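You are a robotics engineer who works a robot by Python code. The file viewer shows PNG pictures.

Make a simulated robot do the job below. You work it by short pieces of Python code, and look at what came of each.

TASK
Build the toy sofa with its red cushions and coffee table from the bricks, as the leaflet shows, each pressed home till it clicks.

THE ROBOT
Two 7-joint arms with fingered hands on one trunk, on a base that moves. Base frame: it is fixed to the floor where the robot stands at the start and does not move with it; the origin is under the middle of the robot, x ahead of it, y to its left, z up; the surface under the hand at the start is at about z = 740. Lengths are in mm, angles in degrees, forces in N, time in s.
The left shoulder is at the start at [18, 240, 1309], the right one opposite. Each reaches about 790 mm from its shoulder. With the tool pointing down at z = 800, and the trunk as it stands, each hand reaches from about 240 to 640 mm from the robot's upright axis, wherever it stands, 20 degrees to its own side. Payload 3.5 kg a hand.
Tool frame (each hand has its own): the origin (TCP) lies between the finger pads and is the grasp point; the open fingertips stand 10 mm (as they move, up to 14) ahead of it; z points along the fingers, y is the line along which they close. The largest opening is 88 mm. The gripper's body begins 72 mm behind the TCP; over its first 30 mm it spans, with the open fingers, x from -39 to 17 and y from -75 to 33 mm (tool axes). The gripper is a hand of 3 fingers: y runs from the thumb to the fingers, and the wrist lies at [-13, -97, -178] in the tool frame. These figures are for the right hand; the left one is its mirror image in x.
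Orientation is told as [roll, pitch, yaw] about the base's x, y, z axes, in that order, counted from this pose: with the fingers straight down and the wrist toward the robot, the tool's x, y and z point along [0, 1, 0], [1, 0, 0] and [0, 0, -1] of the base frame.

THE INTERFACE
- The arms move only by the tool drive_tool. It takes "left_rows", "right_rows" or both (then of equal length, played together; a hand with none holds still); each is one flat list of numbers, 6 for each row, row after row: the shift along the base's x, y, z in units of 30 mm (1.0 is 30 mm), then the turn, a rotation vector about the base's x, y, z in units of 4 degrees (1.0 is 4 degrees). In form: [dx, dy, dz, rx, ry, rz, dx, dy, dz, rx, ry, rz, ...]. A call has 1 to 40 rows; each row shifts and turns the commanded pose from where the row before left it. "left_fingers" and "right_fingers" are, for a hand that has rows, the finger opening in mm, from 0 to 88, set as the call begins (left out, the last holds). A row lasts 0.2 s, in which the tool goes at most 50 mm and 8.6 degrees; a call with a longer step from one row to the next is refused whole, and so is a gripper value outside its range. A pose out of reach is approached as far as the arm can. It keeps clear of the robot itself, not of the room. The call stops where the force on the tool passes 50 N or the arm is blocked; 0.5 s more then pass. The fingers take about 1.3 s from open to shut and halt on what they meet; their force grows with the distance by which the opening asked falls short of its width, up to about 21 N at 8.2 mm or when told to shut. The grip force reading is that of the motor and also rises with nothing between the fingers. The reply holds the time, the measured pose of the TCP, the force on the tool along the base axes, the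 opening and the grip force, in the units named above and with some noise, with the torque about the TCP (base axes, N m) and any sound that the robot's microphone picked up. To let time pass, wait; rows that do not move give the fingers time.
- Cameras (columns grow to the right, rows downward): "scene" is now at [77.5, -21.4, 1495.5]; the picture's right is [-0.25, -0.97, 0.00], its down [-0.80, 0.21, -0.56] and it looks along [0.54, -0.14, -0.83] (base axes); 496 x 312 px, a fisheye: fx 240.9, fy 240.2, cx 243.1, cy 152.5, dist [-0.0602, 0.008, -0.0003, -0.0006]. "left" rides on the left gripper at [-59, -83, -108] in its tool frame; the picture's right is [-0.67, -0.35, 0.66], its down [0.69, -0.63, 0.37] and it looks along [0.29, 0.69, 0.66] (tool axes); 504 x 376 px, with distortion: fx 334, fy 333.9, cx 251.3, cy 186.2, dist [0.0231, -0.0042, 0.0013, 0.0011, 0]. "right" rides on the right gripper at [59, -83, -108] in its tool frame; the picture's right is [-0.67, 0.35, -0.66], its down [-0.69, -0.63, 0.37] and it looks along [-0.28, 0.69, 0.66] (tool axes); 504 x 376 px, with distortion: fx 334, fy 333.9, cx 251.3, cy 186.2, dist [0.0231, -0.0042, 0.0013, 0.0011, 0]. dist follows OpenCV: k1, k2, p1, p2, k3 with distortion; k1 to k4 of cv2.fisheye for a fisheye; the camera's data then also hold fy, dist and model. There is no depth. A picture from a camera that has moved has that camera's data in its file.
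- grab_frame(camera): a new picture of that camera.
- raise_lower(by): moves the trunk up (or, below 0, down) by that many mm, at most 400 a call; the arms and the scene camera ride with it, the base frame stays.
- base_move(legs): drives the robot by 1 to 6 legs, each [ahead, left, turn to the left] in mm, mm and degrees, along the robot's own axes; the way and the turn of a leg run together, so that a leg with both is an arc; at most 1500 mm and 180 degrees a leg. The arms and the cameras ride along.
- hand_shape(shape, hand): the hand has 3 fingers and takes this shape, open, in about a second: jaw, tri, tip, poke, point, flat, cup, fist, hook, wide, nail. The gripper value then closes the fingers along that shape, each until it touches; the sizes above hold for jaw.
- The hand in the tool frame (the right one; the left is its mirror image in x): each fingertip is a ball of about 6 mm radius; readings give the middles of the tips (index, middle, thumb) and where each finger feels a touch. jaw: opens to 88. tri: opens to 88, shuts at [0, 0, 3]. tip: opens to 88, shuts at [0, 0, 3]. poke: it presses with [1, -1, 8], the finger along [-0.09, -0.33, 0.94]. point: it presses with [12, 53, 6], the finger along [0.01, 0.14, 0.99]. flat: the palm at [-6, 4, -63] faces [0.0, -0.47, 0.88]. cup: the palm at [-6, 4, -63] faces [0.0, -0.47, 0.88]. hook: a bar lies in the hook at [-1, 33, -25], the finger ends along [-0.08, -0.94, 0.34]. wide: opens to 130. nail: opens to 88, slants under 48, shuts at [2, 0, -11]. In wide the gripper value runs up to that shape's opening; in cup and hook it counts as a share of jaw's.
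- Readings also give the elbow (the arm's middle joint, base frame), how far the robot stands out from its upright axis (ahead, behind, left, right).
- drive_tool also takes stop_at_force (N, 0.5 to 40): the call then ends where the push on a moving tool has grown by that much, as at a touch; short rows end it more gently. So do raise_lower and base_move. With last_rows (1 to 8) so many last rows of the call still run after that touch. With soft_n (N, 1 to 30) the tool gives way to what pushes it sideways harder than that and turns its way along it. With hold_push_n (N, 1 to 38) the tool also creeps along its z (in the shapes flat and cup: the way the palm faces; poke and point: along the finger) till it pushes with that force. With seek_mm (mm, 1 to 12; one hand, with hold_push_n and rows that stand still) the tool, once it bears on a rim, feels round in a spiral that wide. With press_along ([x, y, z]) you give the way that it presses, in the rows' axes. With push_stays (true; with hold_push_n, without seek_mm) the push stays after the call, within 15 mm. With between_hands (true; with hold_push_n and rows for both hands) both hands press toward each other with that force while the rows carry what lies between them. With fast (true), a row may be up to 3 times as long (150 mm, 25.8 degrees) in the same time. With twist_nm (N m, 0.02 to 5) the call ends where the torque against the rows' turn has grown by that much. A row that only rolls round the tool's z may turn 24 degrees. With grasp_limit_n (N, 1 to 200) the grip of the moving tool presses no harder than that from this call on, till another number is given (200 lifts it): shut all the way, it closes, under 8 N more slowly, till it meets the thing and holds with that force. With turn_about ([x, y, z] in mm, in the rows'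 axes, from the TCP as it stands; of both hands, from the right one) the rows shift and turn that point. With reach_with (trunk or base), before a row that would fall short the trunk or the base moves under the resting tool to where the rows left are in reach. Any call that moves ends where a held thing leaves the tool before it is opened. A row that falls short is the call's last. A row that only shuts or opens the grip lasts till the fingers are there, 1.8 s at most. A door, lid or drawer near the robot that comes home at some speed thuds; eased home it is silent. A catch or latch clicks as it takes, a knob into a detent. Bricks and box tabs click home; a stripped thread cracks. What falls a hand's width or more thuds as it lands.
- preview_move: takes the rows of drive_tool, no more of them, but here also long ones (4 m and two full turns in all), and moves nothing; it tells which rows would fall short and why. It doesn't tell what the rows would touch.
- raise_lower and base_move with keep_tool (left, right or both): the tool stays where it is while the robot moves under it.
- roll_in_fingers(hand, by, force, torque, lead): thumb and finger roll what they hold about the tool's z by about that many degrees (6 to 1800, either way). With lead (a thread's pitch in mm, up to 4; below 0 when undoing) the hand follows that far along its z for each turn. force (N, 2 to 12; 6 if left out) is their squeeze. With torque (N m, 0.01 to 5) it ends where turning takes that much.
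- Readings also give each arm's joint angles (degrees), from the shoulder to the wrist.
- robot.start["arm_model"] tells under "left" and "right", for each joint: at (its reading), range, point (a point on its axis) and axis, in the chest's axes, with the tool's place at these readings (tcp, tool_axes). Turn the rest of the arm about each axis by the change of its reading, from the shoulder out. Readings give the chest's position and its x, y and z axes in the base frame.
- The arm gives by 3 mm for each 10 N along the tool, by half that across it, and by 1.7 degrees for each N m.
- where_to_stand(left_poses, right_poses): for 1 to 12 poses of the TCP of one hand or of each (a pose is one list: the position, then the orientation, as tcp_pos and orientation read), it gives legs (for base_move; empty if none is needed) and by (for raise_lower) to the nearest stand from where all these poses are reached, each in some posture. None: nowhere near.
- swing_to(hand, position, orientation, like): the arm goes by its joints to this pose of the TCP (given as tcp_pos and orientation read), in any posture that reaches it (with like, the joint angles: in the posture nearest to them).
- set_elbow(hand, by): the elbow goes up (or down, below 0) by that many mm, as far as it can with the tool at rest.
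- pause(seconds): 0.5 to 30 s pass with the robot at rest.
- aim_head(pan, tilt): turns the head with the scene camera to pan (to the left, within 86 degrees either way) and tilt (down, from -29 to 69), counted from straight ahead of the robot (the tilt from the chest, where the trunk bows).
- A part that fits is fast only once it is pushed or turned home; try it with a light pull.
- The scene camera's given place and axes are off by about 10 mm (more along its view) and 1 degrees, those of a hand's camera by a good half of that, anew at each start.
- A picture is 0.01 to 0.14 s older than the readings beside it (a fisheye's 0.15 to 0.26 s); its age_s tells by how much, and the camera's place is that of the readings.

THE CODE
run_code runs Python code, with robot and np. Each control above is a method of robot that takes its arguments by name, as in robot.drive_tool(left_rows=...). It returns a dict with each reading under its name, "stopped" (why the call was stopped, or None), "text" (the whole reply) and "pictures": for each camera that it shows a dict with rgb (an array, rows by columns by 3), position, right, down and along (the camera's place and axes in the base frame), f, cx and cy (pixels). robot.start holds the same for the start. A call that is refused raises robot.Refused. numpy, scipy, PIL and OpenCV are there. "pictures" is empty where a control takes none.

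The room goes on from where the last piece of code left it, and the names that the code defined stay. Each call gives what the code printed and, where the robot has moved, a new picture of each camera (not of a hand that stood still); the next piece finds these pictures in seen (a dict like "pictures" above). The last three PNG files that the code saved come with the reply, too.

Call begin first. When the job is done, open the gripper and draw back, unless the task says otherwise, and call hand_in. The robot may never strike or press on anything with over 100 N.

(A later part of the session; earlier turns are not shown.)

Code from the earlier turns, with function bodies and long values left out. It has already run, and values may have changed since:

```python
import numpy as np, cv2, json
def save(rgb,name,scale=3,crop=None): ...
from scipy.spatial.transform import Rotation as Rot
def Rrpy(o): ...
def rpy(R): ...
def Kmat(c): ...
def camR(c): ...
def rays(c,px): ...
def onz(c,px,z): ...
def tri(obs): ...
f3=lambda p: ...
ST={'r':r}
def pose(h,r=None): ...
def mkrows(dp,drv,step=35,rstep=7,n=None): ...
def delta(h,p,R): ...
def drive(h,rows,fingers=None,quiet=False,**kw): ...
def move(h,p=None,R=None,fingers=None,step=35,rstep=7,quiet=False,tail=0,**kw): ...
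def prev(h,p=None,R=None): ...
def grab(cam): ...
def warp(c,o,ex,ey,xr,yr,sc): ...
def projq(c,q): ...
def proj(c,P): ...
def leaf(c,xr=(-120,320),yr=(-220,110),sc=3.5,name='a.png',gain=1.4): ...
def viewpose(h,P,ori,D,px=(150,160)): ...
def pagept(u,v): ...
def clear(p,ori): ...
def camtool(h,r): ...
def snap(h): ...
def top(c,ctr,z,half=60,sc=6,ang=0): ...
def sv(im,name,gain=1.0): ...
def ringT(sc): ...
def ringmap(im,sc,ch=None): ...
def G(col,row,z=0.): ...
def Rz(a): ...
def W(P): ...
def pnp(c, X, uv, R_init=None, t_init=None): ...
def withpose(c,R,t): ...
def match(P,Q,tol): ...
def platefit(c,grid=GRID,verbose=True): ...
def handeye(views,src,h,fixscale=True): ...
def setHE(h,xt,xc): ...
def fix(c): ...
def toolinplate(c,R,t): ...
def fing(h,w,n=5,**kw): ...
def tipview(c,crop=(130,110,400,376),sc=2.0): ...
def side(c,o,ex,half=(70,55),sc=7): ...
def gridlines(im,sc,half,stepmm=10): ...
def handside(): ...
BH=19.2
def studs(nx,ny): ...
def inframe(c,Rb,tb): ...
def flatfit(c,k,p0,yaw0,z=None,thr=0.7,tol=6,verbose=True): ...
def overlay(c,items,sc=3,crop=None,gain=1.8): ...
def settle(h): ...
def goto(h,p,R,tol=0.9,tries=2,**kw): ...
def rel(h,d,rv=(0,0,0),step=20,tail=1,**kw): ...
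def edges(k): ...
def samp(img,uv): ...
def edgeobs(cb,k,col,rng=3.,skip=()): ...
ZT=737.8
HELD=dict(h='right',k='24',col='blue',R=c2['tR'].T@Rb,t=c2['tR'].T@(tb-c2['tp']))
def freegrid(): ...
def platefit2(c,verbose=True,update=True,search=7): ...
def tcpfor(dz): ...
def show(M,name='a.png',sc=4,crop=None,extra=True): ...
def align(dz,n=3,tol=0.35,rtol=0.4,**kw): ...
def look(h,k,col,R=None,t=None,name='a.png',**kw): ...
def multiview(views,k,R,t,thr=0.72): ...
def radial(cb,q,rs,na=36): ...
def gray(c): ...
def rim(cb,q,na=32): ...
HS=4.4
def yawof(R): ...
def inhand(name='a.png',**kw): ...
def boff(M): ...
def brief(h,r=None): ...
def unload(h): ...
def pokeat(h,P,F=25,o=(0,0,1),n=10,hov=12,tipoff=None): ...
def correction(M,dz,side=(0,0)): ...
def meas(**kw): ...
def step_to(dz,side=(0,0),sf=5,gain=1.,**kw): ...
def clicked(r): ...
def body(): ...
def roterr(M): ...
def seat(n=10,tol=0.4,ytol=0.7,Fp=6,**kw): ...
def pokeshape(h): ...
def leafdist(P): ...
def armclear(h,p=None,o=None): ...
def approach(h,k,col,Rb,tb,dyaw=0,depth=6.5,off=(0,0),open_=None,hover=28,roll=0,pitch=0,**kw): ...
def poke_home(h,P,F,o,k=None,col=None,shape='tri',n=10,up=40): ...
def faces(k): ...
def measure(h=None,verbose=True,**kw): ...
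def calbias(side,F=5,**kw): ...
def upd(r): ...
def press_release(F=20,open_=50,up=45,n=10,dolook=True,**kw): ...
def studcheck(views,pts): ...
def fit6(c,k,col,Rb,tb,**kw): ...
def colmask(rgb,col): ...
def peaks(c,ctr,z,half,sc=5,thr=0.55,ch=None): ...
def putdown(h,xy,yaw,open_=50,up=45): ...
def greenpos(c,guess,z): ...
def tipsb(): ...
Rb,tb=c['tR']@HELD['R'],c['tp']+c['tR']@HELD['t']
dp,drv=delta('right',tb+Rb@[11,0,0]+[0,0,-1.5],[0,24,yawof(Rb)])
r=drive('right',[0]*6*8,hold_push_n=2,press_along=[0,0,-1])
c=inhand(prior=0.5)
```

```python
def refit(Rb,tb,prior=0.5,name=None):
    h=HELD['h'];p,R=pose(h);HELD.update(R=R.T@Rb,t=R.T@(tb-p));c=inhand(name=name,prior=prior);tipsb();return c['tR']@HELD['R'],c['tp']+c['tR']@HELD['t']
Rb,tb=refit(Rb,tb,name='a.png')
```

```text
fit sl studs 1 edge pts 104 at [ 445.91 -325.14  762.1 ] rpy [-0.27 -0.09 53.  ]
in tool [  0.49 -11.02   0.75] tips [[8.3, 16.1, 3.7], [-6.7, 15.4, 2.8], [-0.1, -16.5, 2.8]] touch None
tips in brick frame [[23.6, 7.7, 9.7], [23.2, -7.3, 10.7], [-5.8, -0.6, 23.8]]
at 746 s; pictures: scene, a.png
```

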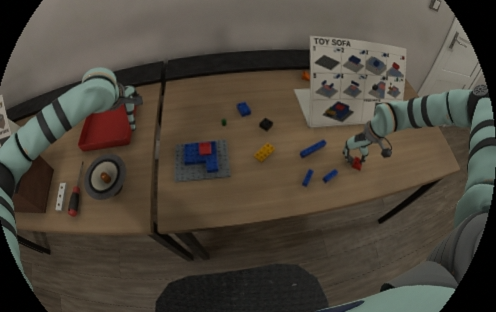

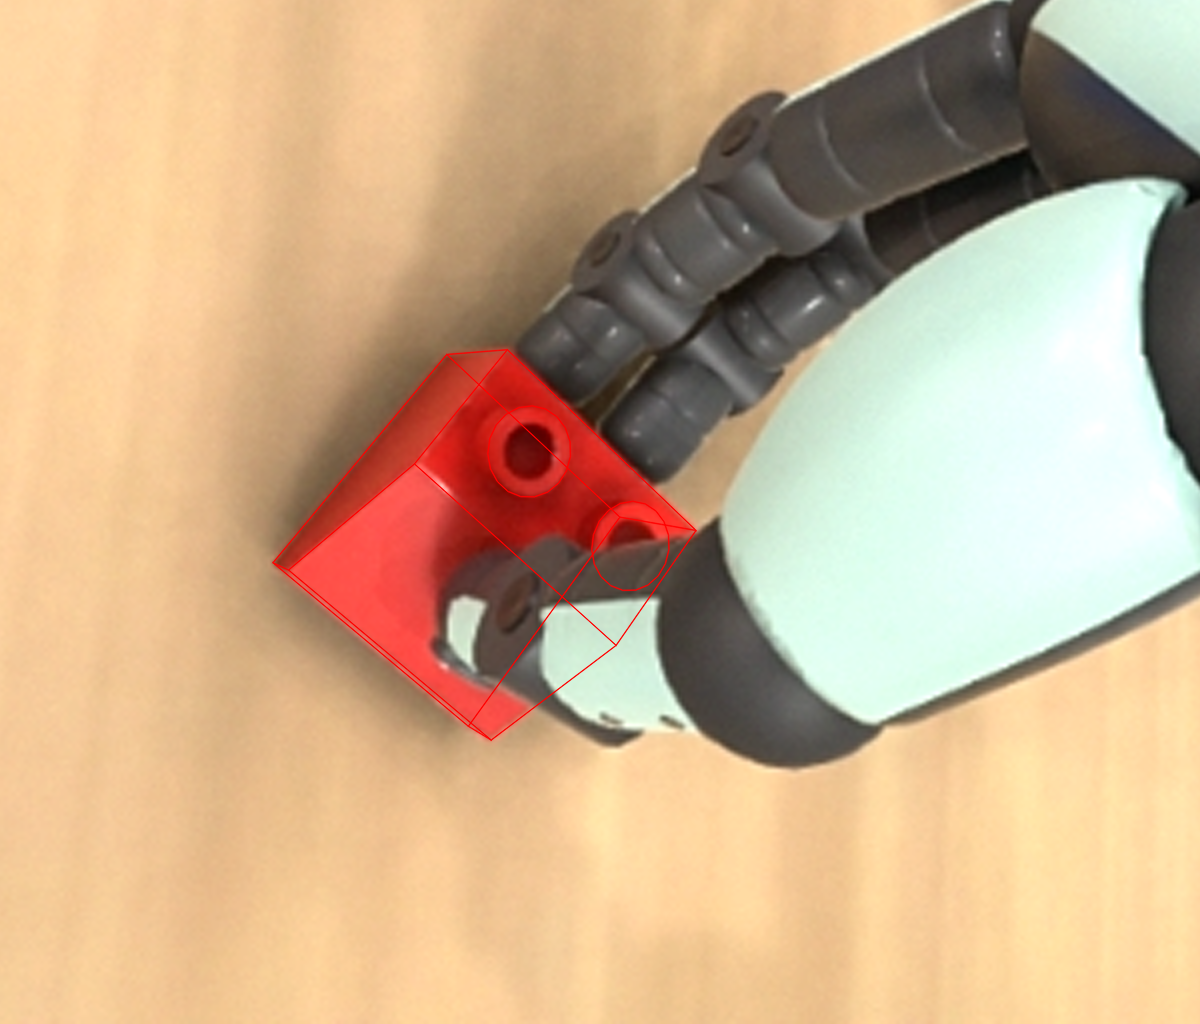

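```python
r=fing('right',0,8,grasp_limit_n=9);brief('right')
c=inhand(name=None,prior=0.2);tipsb()
rel('right',(0,0,6),step=2)
c=inhand(name=None,prior=0.1);tipsb()
upd(robot.pause(seconds=4));brief('right');c=inhand(prior=0.1);tipsb()
```

```text
right t 748.4 pos [452.7, -317.0, 758.7] ori [0.1, 24.0, 52.6] F [0.09, -0.02, 0.68] T [0.02, 0.0, -0.02] w 10.7 gf 8.4
fit sl studs 1 edge pts 106 at [ 445.82 -325.77  762.14] rpy [-0.16  0.18 55.3 ]
in tool [  0.14 -11.58   1.39] tips [[7.8, 10.3, 4.5], [-6.9, 11.7, 2.8], [0.3, -13.9, 2.8]] touch [[8.9, 8.0, 5.0], [-8.4, 9.5, 6.4], [0.1, -9.8, 5.1]]
tips in brick frame [[19.1, 6.8, 11.8], [20.4, -8.0, 12.7], [-2.7, 0.3, 23.1]]
right t 749.8 pos [452.8, -317.1, 764.9] ori [0.1, 23.8, 52.5] F [0.8, 0.0, 0.1] T [0.0, -0.01, 0.03] w 10.6 gf 9.0
fit sl studs 1 edge pts 106 at [ 446.03 -325.63  767.96] rpy [ 0.06  1.31 55.62]
in tool [  0.12 -11.22   1.43] tips [[7.8, 10.3, 4.5], [-6.9, 11.7, 2.8], [-0.3, -13.5, 3.4]] touch [[7.5, 7.5, 5.0], [-7.3, 8.8, 6.3], [0.2, -9.7, 5.3]]
tips in brick frame [[19.1, 6.7, 12.3], [20.2, -8.1, 13.3], [-2.9, -0.3, 22.5]]
right t 754.3 pos [452.8, -317.1, 764.7] ori [0.1, 24.0, 52.6] F [0.07, 0.01, -0.07] T [-0.01, -0.02, 0.03] w 11.6 gf 9.4
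fit sl studs 1 edge pts 105 at [ 446.1  -325.79  768.08] rpy [ 0.63  0.7  55.59]
in tool [  0.04 -11.4    1.37] tips [[7.8, 10.3, 4.5], [-6.9, 11.7, 2.8], [-0.3, -13.5, 3.4]] touch [[6.8, 8.0, 4.9], [-6.9, 9.6, 5.5], [0.0, -9.5, 5.5]]
tips in brick frame [[19.1, 6.7, 11.9], [20.3, -8.1, 13.1], [-2.7, -0.2, 22.4]]
at 755 s; pictures: scene, right, a.png
```

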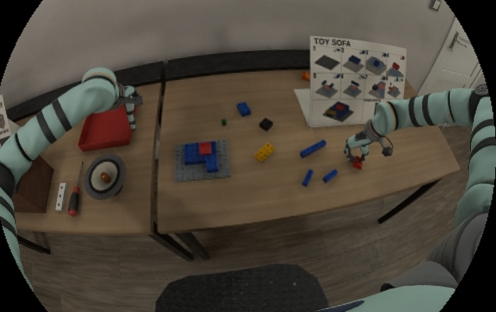

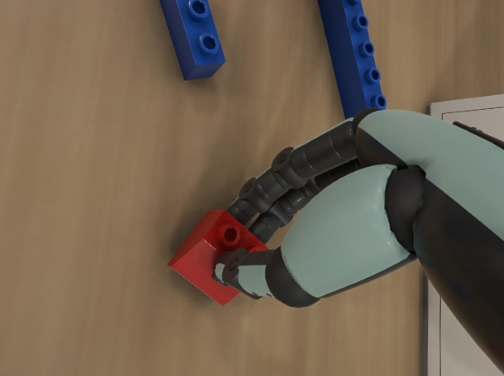

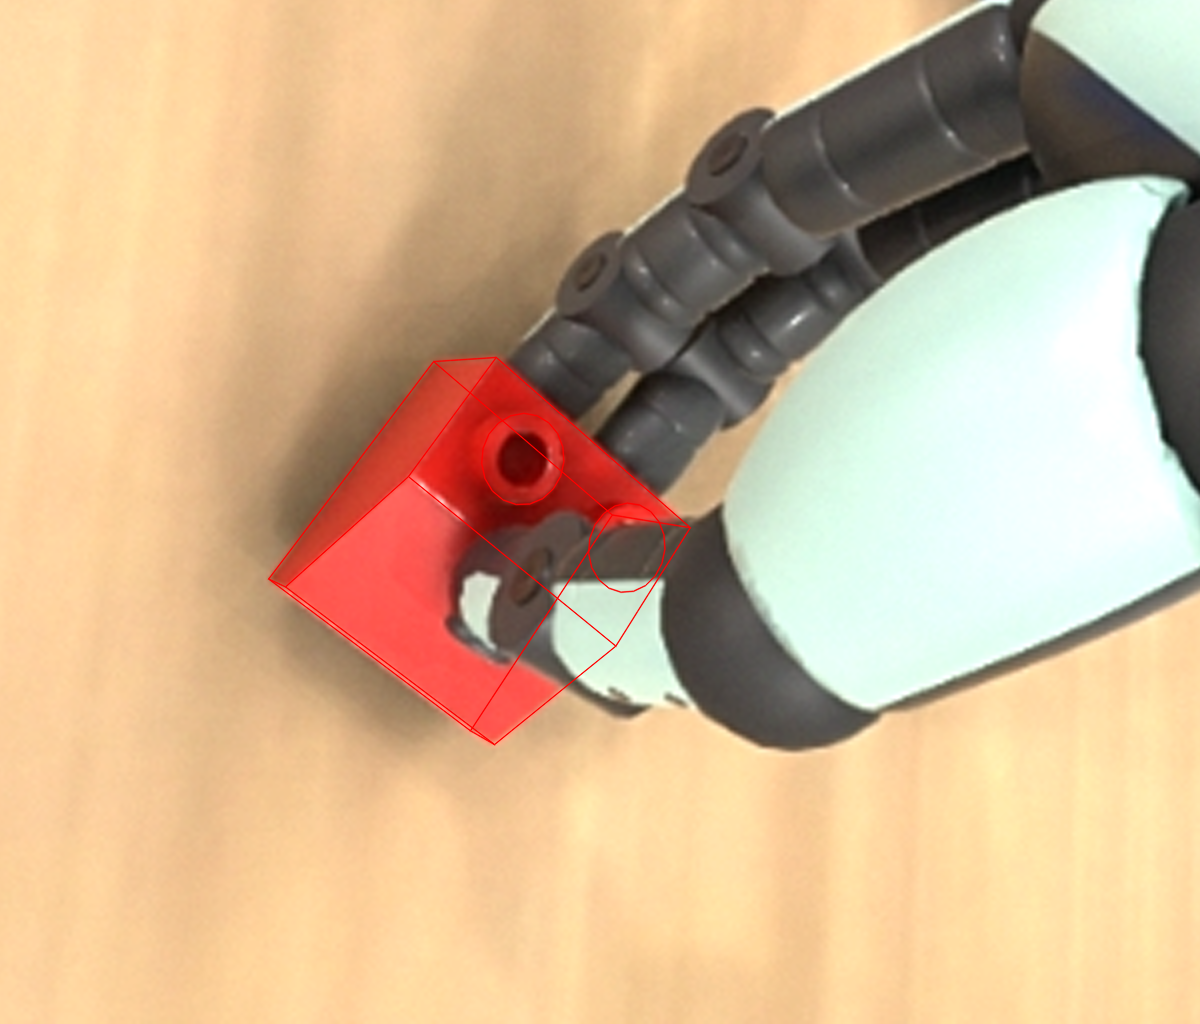

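```python
rel('right',(-45,40,35),step=12,quiet=True)
upd(robot.base_move(legs=[[45,20,0]]));body();armclear('right')
c=inhand(name=None,prior=0.1);tipsb()
TG=dict(R=np.eye(3),t=G(3.5,2.5,2*BH))
move('right',[500,-50,815],[0,23,25],step=20,rstep=4,quiet=True)
p,R=tcpfor(32);r=prev('right',p+[0,3,0],R)
if 'every row' in r['text']:
    goto('right',p+[0,3,0],R,step=20,rstep=4);brief('right');body();print([l for l in ST['r']['text'].split('\n') if 'allow' in l])
    M=measure();show(M,'b.png');tipsb()
```

```text
base [61.9, 124.1, 0.1] chest [81.1, 120.9, 1151.3] pitch 8.1 elbows [368.4, 543.7, 1110.0] [284.7, -368.5, 1225.4] [-228.0, 226.0] None
to leaflet: forearm axis 266 wrist 266 hand 110 cam 291 elbow [ 284.7 -368.5 1225.4]
fit sl studs 1 edge pts 106 at [ 447.32 -266.2   802.42] rpy [-0.46  0.1  55.57]
in tool [  0.12 -10.98   2.46] tips [[7.8, 10.3, 4.5], [-6.9, 11.7, 2.8], [-0.3, -13.5, 3.4]] touch [[7.0, 8.4, 4.2], [-6.2, 7.6, 5.2], [0.1, -10.5, 5.1]]
tips in brick frame [[19.0, 6.8, 13.0], [20.2, -8.0, 13.9], [-2.7, -0.3, 23.6]]
   >> stopped in row 5 (right hand): the held thing left the tool; the commanded pose is now the measured one
right hand would fall short: row 5, 6, 7, 8, 9, 10, 11 (row 5: joint 5, 7 at its end (1 is at the shoulder); short by 24.0 mm and 4.0 degrees; another posture of the arm reaches the last pose; with reach_with the robot looks for a place from which the rows are in reach)
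right fingertips at the last pose, as now bent (base frame): [[577.0, 168.0, 812.0], [576.0, 154.0, 812.0], [564.0, 162.0, 817.0]]
at 760 s; pictures: scene, right, left
```

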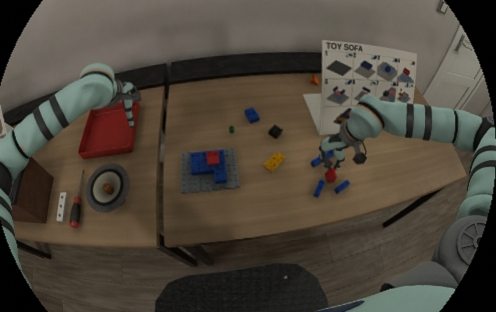

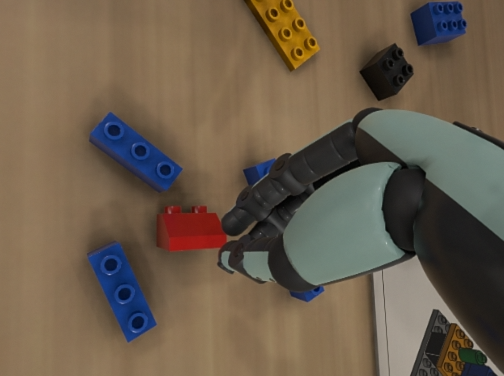

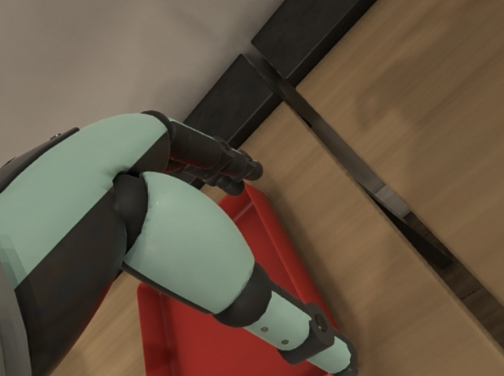

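```python
fing('right',54,5,grasp_limit_n=200);brief('right')
c=fix(snap('right'));D1=c
sv(gridlines(top(c,(460,-200),750,70,8)*1.8,8,(70,70)),'a.png')
p=pose('right')[0]
move('right',[450,-200,830],[0,0,10],tail=1);c=fix(snap('right'));D2=c
sv(gridlines(top(c,(460,-200),750,70,8)*1.8,8,(70,70)),'b.png');print(D1['position'],D2['position']);body()
```

```text
right t 761.8 pos [465.0, -193.9, 807.6] ori [0.0, 24.0, 44.7] F [-0.05, -0.05, 0.16] T [-0.02, 0.05, 0.01] w 55.4 gf 0.1
right t 764.1 pos [451.1, -198.7, 828.6] ori [0.1, 1.3, 12.3] F [0.6, 0.4, -0.3] T [-0.01, 0.0, 0.01] w 55.4 gf 0.0
[ 399.36 -179.11  942.03] [ 355.56 -161.29  938.93]
base [61.6, 124.0, 0.1] chest [78.6, 121.2, 1150.1] pitch 8.0 elbows [370.0, 543.0, 1109.3] [105.5, -348.7, 949.7] [-227.0, 227.0] None
at 765 s; pictures: scene, right, a.png, b.png
```

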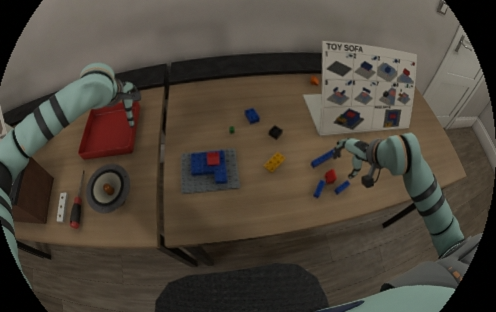

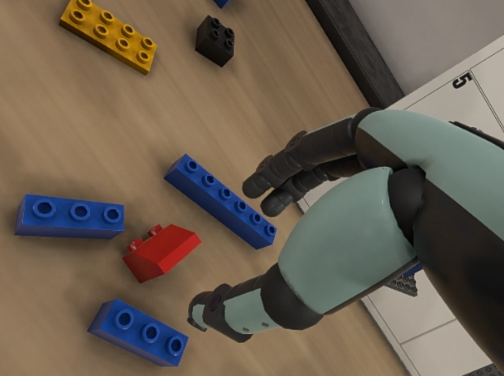

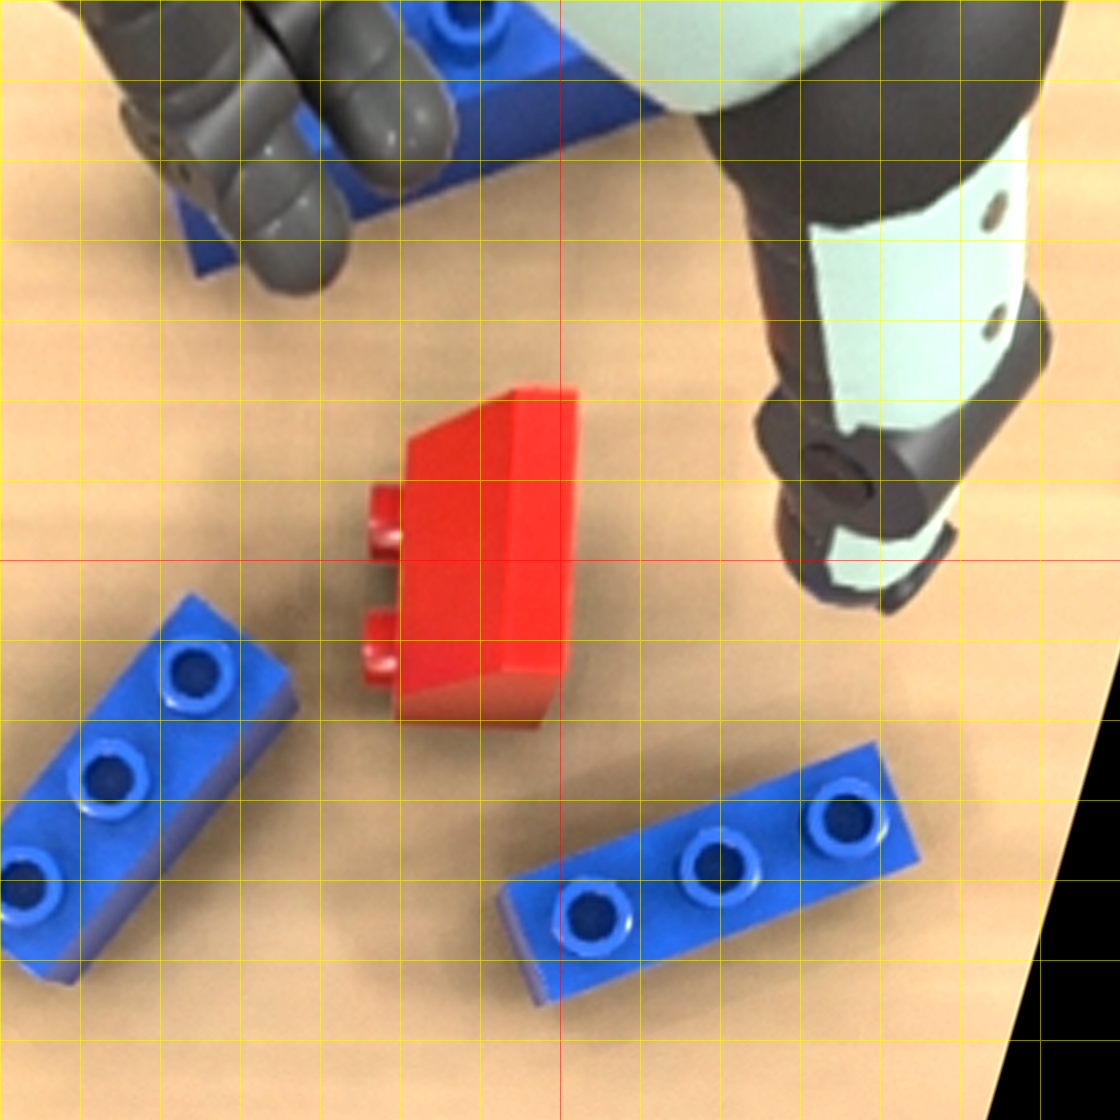

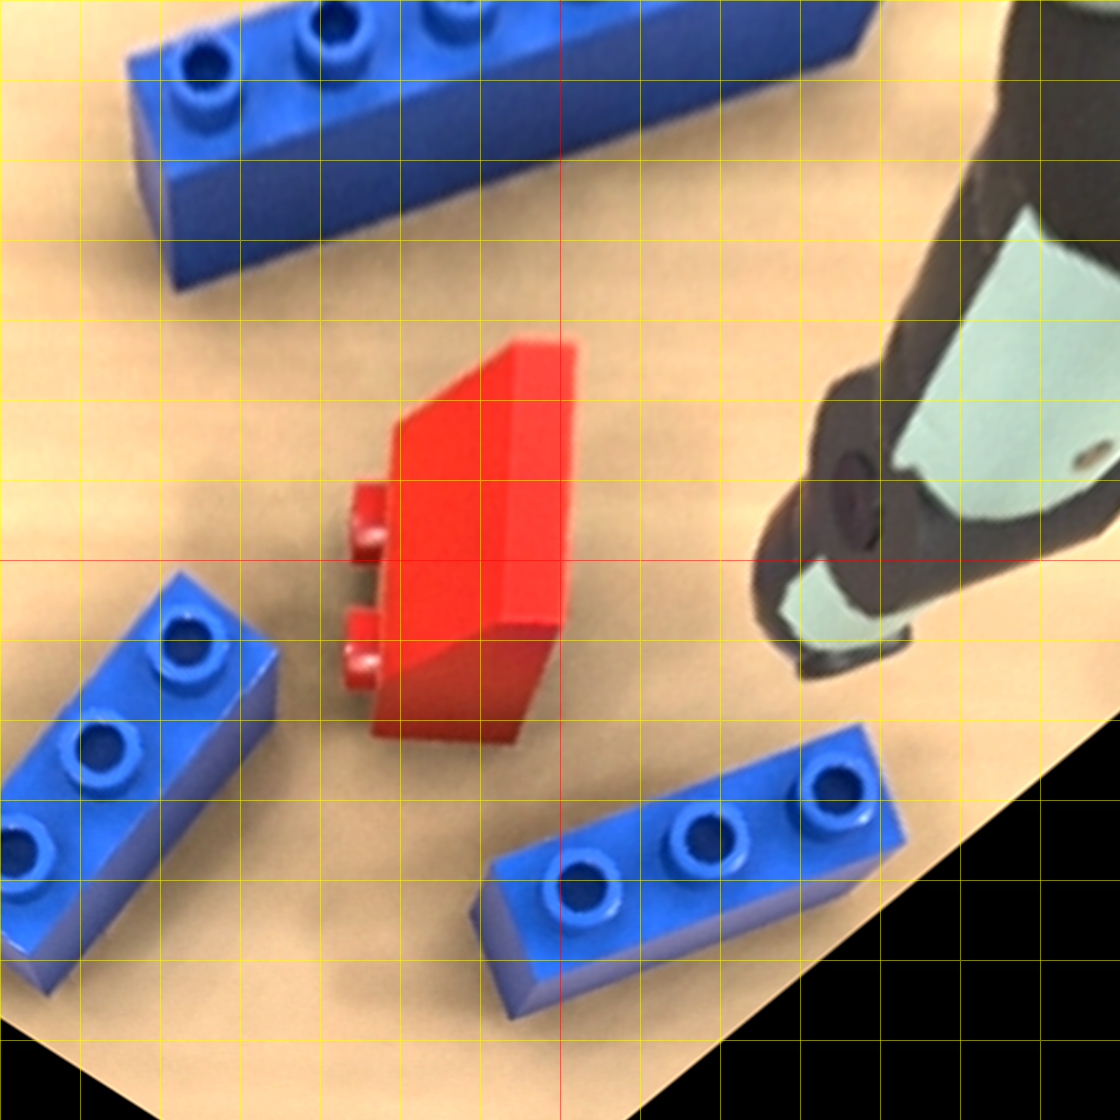

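```python
Rb0=Rz(-2.5)@np.array([[0,0,-1],[-1,0,0],[0,1,0.]]).T
for cc in(D1,D2):
    Rb,tb=fit6(cc,'sl','red',Rb0,np.array([458.5,-175.5,753.5]),prior=1.0,sthr=0.99)
sv(overlay(D2,[('sl',Rb,tb,(0,255,0))],7,(100,200,220,300)),'a.png')
ay=np.degrees(np.arctan2(-Rb[1,1],-Rb[0,1]));print(ay)
gp=tb+Rb@np.array([1.0,0,-HS-10.5]);print(gp)   # pinch point on the side faces
o=[-35,0,ay];Rt=Rrpy(o);tp=gp-Rt@[0,0,2.7];print(tp)
prev('right',tp+[0,0,50],o)
```

```text
fit sl studs 0 edge pts 116 at [ 457.92 -175.68  754.21] rpy [-1.   89.78 86.39]
fit sl studs 0 edge pts 126 at [ 459.46 -173.88  752.65] rpy [ 15.73  89.85 103.06]
-2.667746286905402
[ 458.77 -188.76  751.61]
[ 458.84 -187.22  753.83]
right hand would fall short: row 1, 2, 3, 4, 5, 6 (row 1: joint 5, 7 at its end (1 is at the shoulder); short by 5.0 mm and 6.0 degrees; another posture of the arm reaches the last pose; with reach_with the robot looks for a place from which the rows are in reach)
right fingertips at the last pose, as now bent (base frame): [[493.0, -187.0, 796.0], [492.0, -198.0, 805.0], [426.0, -189.0, 801.0]]
at 765 s; pictures: scene, a.png
```

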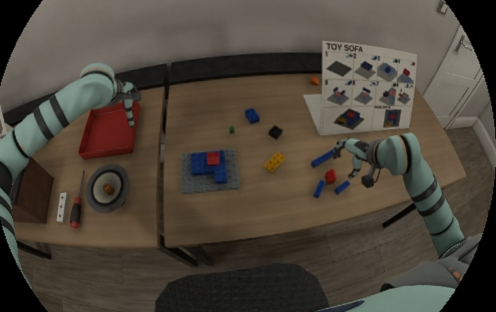

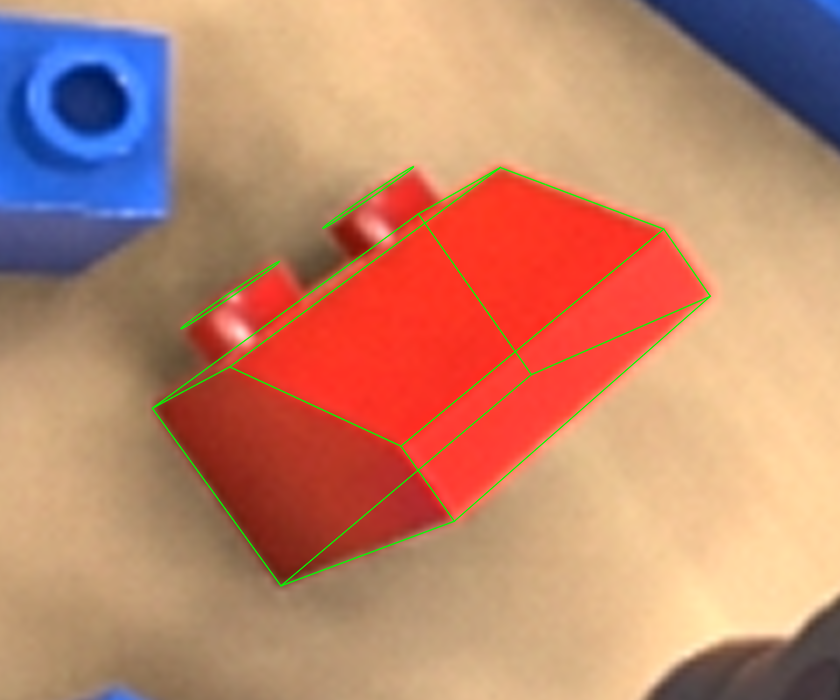

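```python
def prevpath(h,poses):
    p0,R0_=pose(h);rows=[]
    for p,o in poses:
        R=Rrpy(o) if np.shape(o)==(3,) else o
        rows+=mkrows(np.array(p)-p0,Rot.from_matrix(R@R0_.T).as_rotvec(degrees=True),step=45,rstep=8);p0,R0_=np.array(p),R
    t=robot.preview_move(**{h+'_rows':rows})['text'].split('\n')[0];print(len(rows)//6,t);return 'every row' in t
print(ST['r']['right_joint angles'])
upd(robot.base_move(legs=[[-45,0,0]]));body();brief('right')
move('right',[450,-200,830],[0,0,0],quiet=True);body();print(ST['r']['right_joint angles'])
for ro in(-35,-25,-15):
    prevpath('right',[(tp+[0,0,50],[ro,0,ay]),(tp,[ro,0,ay]),(tp+[0,0,50],[ro,0,ay]),([450,-330,810],[ro+85,0,0]),([450,-330,753],[ro+85,0,0])])
```

```text
[-2.6, 49.8, 0.6, 129.8, -163.5, 84.9, 172.8]
base [18.1, 117.4, -0.2] chest [33.8, 119.8, 1150.9] pitch 8.0 elbows [323.9, 540.8, 1112.1] [60.9, -350.7, 949.6] [-227.0, 227.0] None
right t 766.1 pos [406.7, -198.6, 829.1] ori [0.0, 1.3, 12.3] F [0.6, -0.6, 0.4] T [-0.01, 0.03, -0.03] w 55.4 gf 0.1
   >> right hand out of reach, approached as far as the arm can: row 1 (row 1: joint 5, 7 at its end (1 is at the shoulder); short by 19.0 mm and 6.0 degrees)
base [18.5, 117.4, -0.2] chest [34.4, 119.9, 1150.3] pitch 8.0 elbows [327.7, 542.9, 1110.5] [62.8, -348.0, 949.8] [-227.0, 227.0] None
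[-2.3, 49.7, 0.6, 129.5, -163.7, 85.1, 173.0]
22 right hand would fall short: row 1, 2, 3, 4, 5, 21, 22 (row 1: joint 5, 7 at its end (1 is at the shoulder); short by 11.0 mm and 7.0 degrees; another posture of the arm reaches the last pose; with reach_with the robot looks for a place from which the rows are in reach)
21 right hand would fall short: row 1, 2, 3, 4, 20, 21 (row 1: joint 5, 7 at its end (1 is at the shoulder); short by 14.0 mm and 7.0 degrees; another posture of the arm reaches the last pose; with reach_with the robot looks for a place from which the rows are in reach)
20 right hand would fall short: row 1, 2, 3, 20 (row 1: joint 5, 7 at its end (1 is at the shoulder); short by 18.0 mm and 7.0 degrees; another posture of the arm reaches the last pose; with reach_with the robot looks for a place from which the rows are in reach)
at 767 s; pictures: scene, right, left
```

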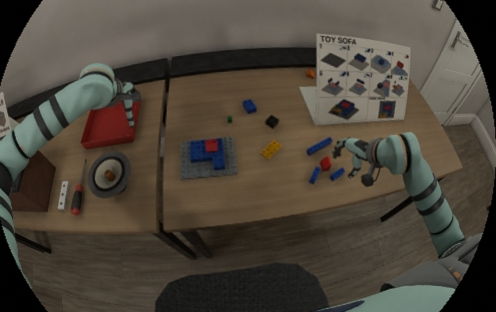

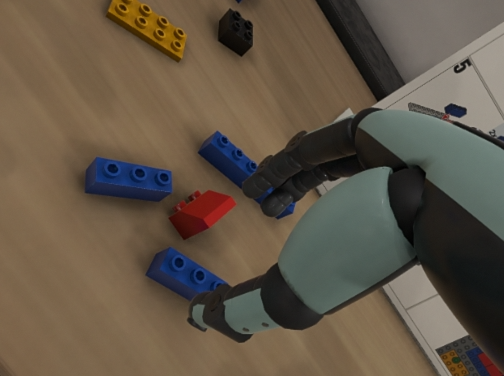

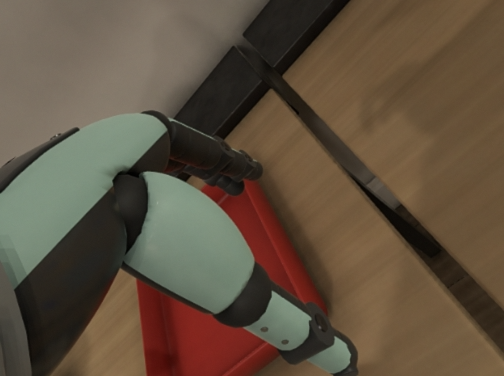

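```python
move('right',[400,-200,930],[0,0,25]);print(ST['r']['right_joint angles']);armclear('right')
if pose('right')[0][2]>900:
    r=upd(robot.swing_to(hand='right',position=[400,-200,940],orientation=[0,0,10],like=[20,15,5,120,55,-120,45]));brief('right');body();print(r['right_joint angles'])
    for ro in(-35,-25,-15):
        prevpath('right',[(tp+[0,0,50],[ro,0,ay]),(tp,[ro,0,ay]),(tp+[0,0,50],[ro,0,ay]),([450,-300,810],[ro+85,0,0]),([450,-300,753],[ro+85,0,0])])
```

```text
right t 767.6 pos [401.7, -199.5, 928.4] ori [0.1, -0.1, 25.1] F [0.3, -0.8, 0.2] T [0.02, -0.01, -0.03] w 55.4 gf 0.0
[1.3, 60.1, 13.8, 134.7, -142.8, 93.0, 162.0]
to leaflet: forearm axis 435 wrist 435 hand 220 cam 421 elbow [  85.6 -385.8  999.1]
right t 771.5 pos [402.2, -199.3, 938.3] ori [0.0, 0.0, 10.2] F [0.0, -0.2, -0.4] T [0.03, 0.0, 0.0] w 55.2 gf 0.2
base [18.4, 117.4, -0.2] chest [35.1, 119.7, 1150.6] pitch 8.1 elbows [327.7, 542.9, 1110.5] [91.3, -393.8, 1016.7] [-227.0, 227.0] None
[2.1, 64.3, 11.4, 139.6, 85.7, -96.4, 60.4]
22 every row is in reach
21 every row is in reach
21 every row is in reach
at 772 s; pictures: scene, right
```

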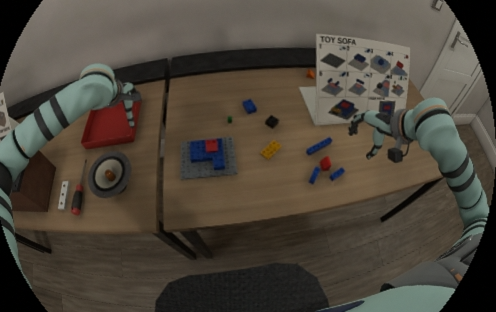

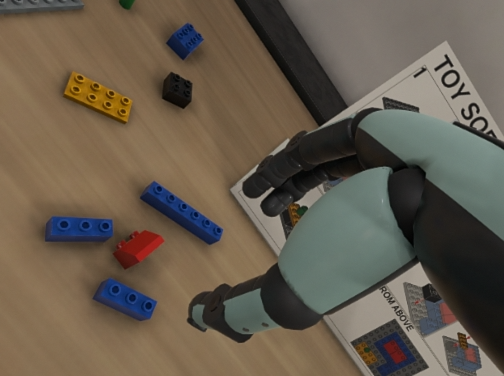

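```python
o=[-35,0,ay]
move('right',tp+[0,0,50],o,fingers=43,tail=2);body()
HELD.update(h='right',k='sl',col='red')
def wfit(Rb,tb,**kw):
    c=fix(snap(HELD['h']));R,t=fit6(c,HELD['k'],HELD['col'],Rb,tb,**kw);HELD.update(R=c['tR'].T@R,t=c['tR'].T@(t-c['tp']));ST['c']=c;return R,t
for dz in(22,0):
    Rb,tb=wfit(Rb,tb,prior=1.0,sthr=0.99)
    tp=tb+Rb@np.array([1.0,0,-HS-10.0])-Rrpy(o)@[0,0,2.7]+[1,0,0]
    dp,drv=delta('right',tp+[0,0,dz],o);assert np.linalg.norm(dp[:2])<8
    r=drive('right',mkrows(dp,drv,step=6)+[0]*6,stop_at_force=3)
    if r['stopped']: break
Rb,tb=wfit(Rb,tb,prior=1.0,sthr=0.99);tipsb()
sv(overlay(ST['c'],[('sl',Rb,tb,(0,255,0))],4,(100,120,400,376)),'a.png')
```

```text
right t 773.3 pos [455.5, -189.4, 806.5] ori [-35.2, 0.1, -2.9] F [0.48, -0.15, -0.47] T [0.01, -0.03, 0.0] w 43.0 gf 0.1
base [18.4, 117.4, -0.2] chest [35.1, 120.2, 1150.7] pitch 8.1 elbows [327.7, 542.9, 1110.5] [172.6, -309.4, 929.4] [-227.0, 227.0] None
fit sl studs 0 edge pts 137 at [ 459.07 -176.58  755.2 ] rpy [-21.31  89.79  66.  ]
right t 775.7 pos [458.5, -187.9, 778.7] ori [-35.0, 0.1, -2.9] F [0.5, 0.1, 0.1] T [0.0, 0.01, 0.01] w 43.0 gf 0.1
fit sl studs 0 edge pts 129 at [ 456.98 -175.45  755.1 ] rpy [-34.46  89.8   52.79]
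right t 777.5 pos [460.6, -187.2, 754.3] ori [-35.1, -0.2, -2.5] F [0.4, 0.5, 0.2] T [-0.04, 0.01, 0.0] w 43.0 gf 0.1
fit sl studs 0 edge pts 53 at [ 459.94 -174.75  753.93] rpy [-48.19  89.75  39.14]
tips in brick frame [[6.1, -28.4, 15.1], [-2.0, -29.0, 4.1], [1.9, 26.8, 9.1]]
at 778 s; pictures: scene, right, a.png
```

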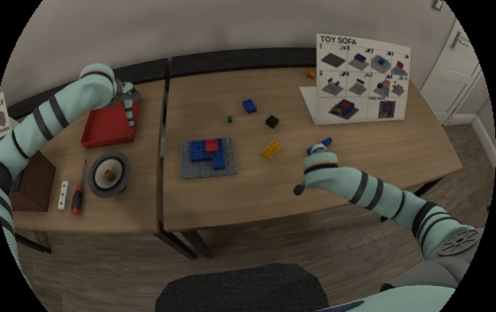

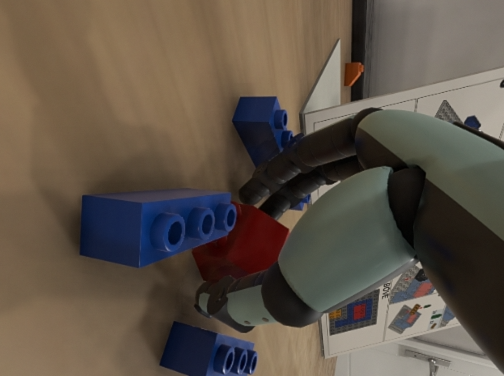

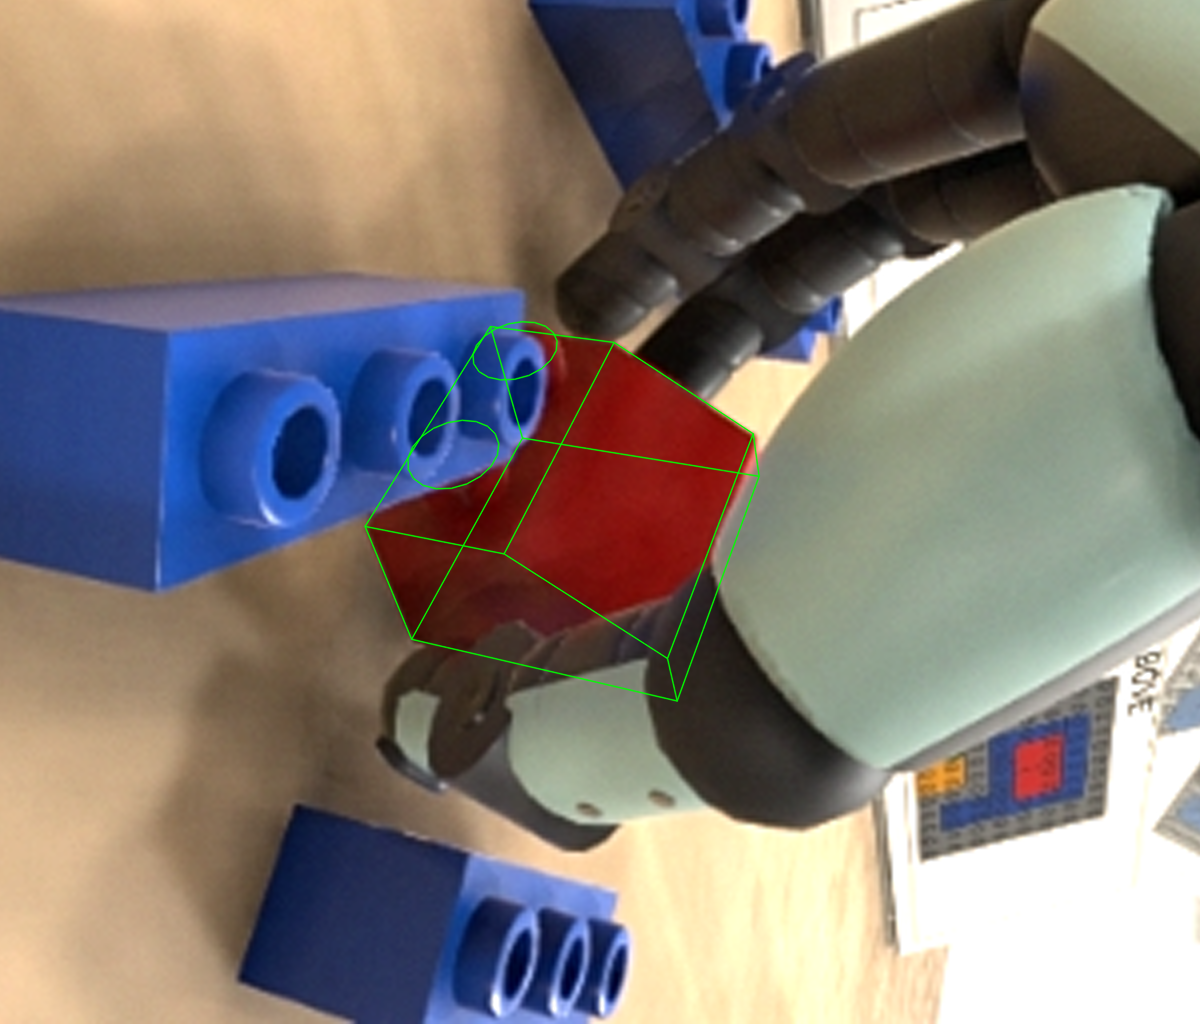

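```python
rel('right',(-0.5,2,0),quiet=True)
Rb,tb=wfit(Rb,tb,prior=1.0,sthr=0.99);tipsb()
fing('right',0,8,grasp_limit_n=14);brief('right')
rel('right',(0,0,55),step=10,quiet=True)
c=inhand(prior=0.3);tipsb()
Rt=Rz(-90)@HELD['R'].T;print(rpy(Rt))
p=np.array([450,-300,ZT+23.45])-Rt@HELD['t']
prevpath('right',[(p+[0,0,55],Rt),(p,Rt)])
```

```text
fit sl studs 0 edge pts 52 at [ 459.89 -176.89  753.67] rpy [-50.45  89.73  36.95]
tips in brick frame [[6.0, -27.3, 17.8], [-2.0, -27.9, 6.8], [1.8, 27.8, 12.0]]
right t 781.6 pos [459.5, -186.5, 754.2] ori [-35.1, -0.2, -2.5] F [0.08, -0.12, 0.17] T [-0.03, -0.01, -0.01] w 27.3 gf 14.3
fit sl studs 2 edge pts 52 at [ 460.44 -176.24  808.73] rpy [-53.34  89.41  33.58]
in tool [ 7.75  0.73 -4.62] tips [[6.9, 19.2, 3.8], [-7.1, 19.3, 3.1], [0.2, -20.2, 2.3]] touch [[6.3, 15.0, 2.8], [-6.6, 14.4, 2.7], [1.7, -16.3, 2.3]]
tips in brick frame [[6.5, -18.5, 18.0], [-2.2, -18.7, 7.0], [1.1, 20.9, 13.1]]
[  54.55   -0.47 -179.62]
25 right hand would fall short: row 18, 19, 20, 21, 22, 23, 24, 25 (row 18: the arm would meet the robot's body; short by 5.0 mm and 7.0 degrees; another posture of the arm reaches the last pose; with reach_with the robot looks for a place from which the rows are in reach)
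at 784 s; pictures: scene, right, a.png
```

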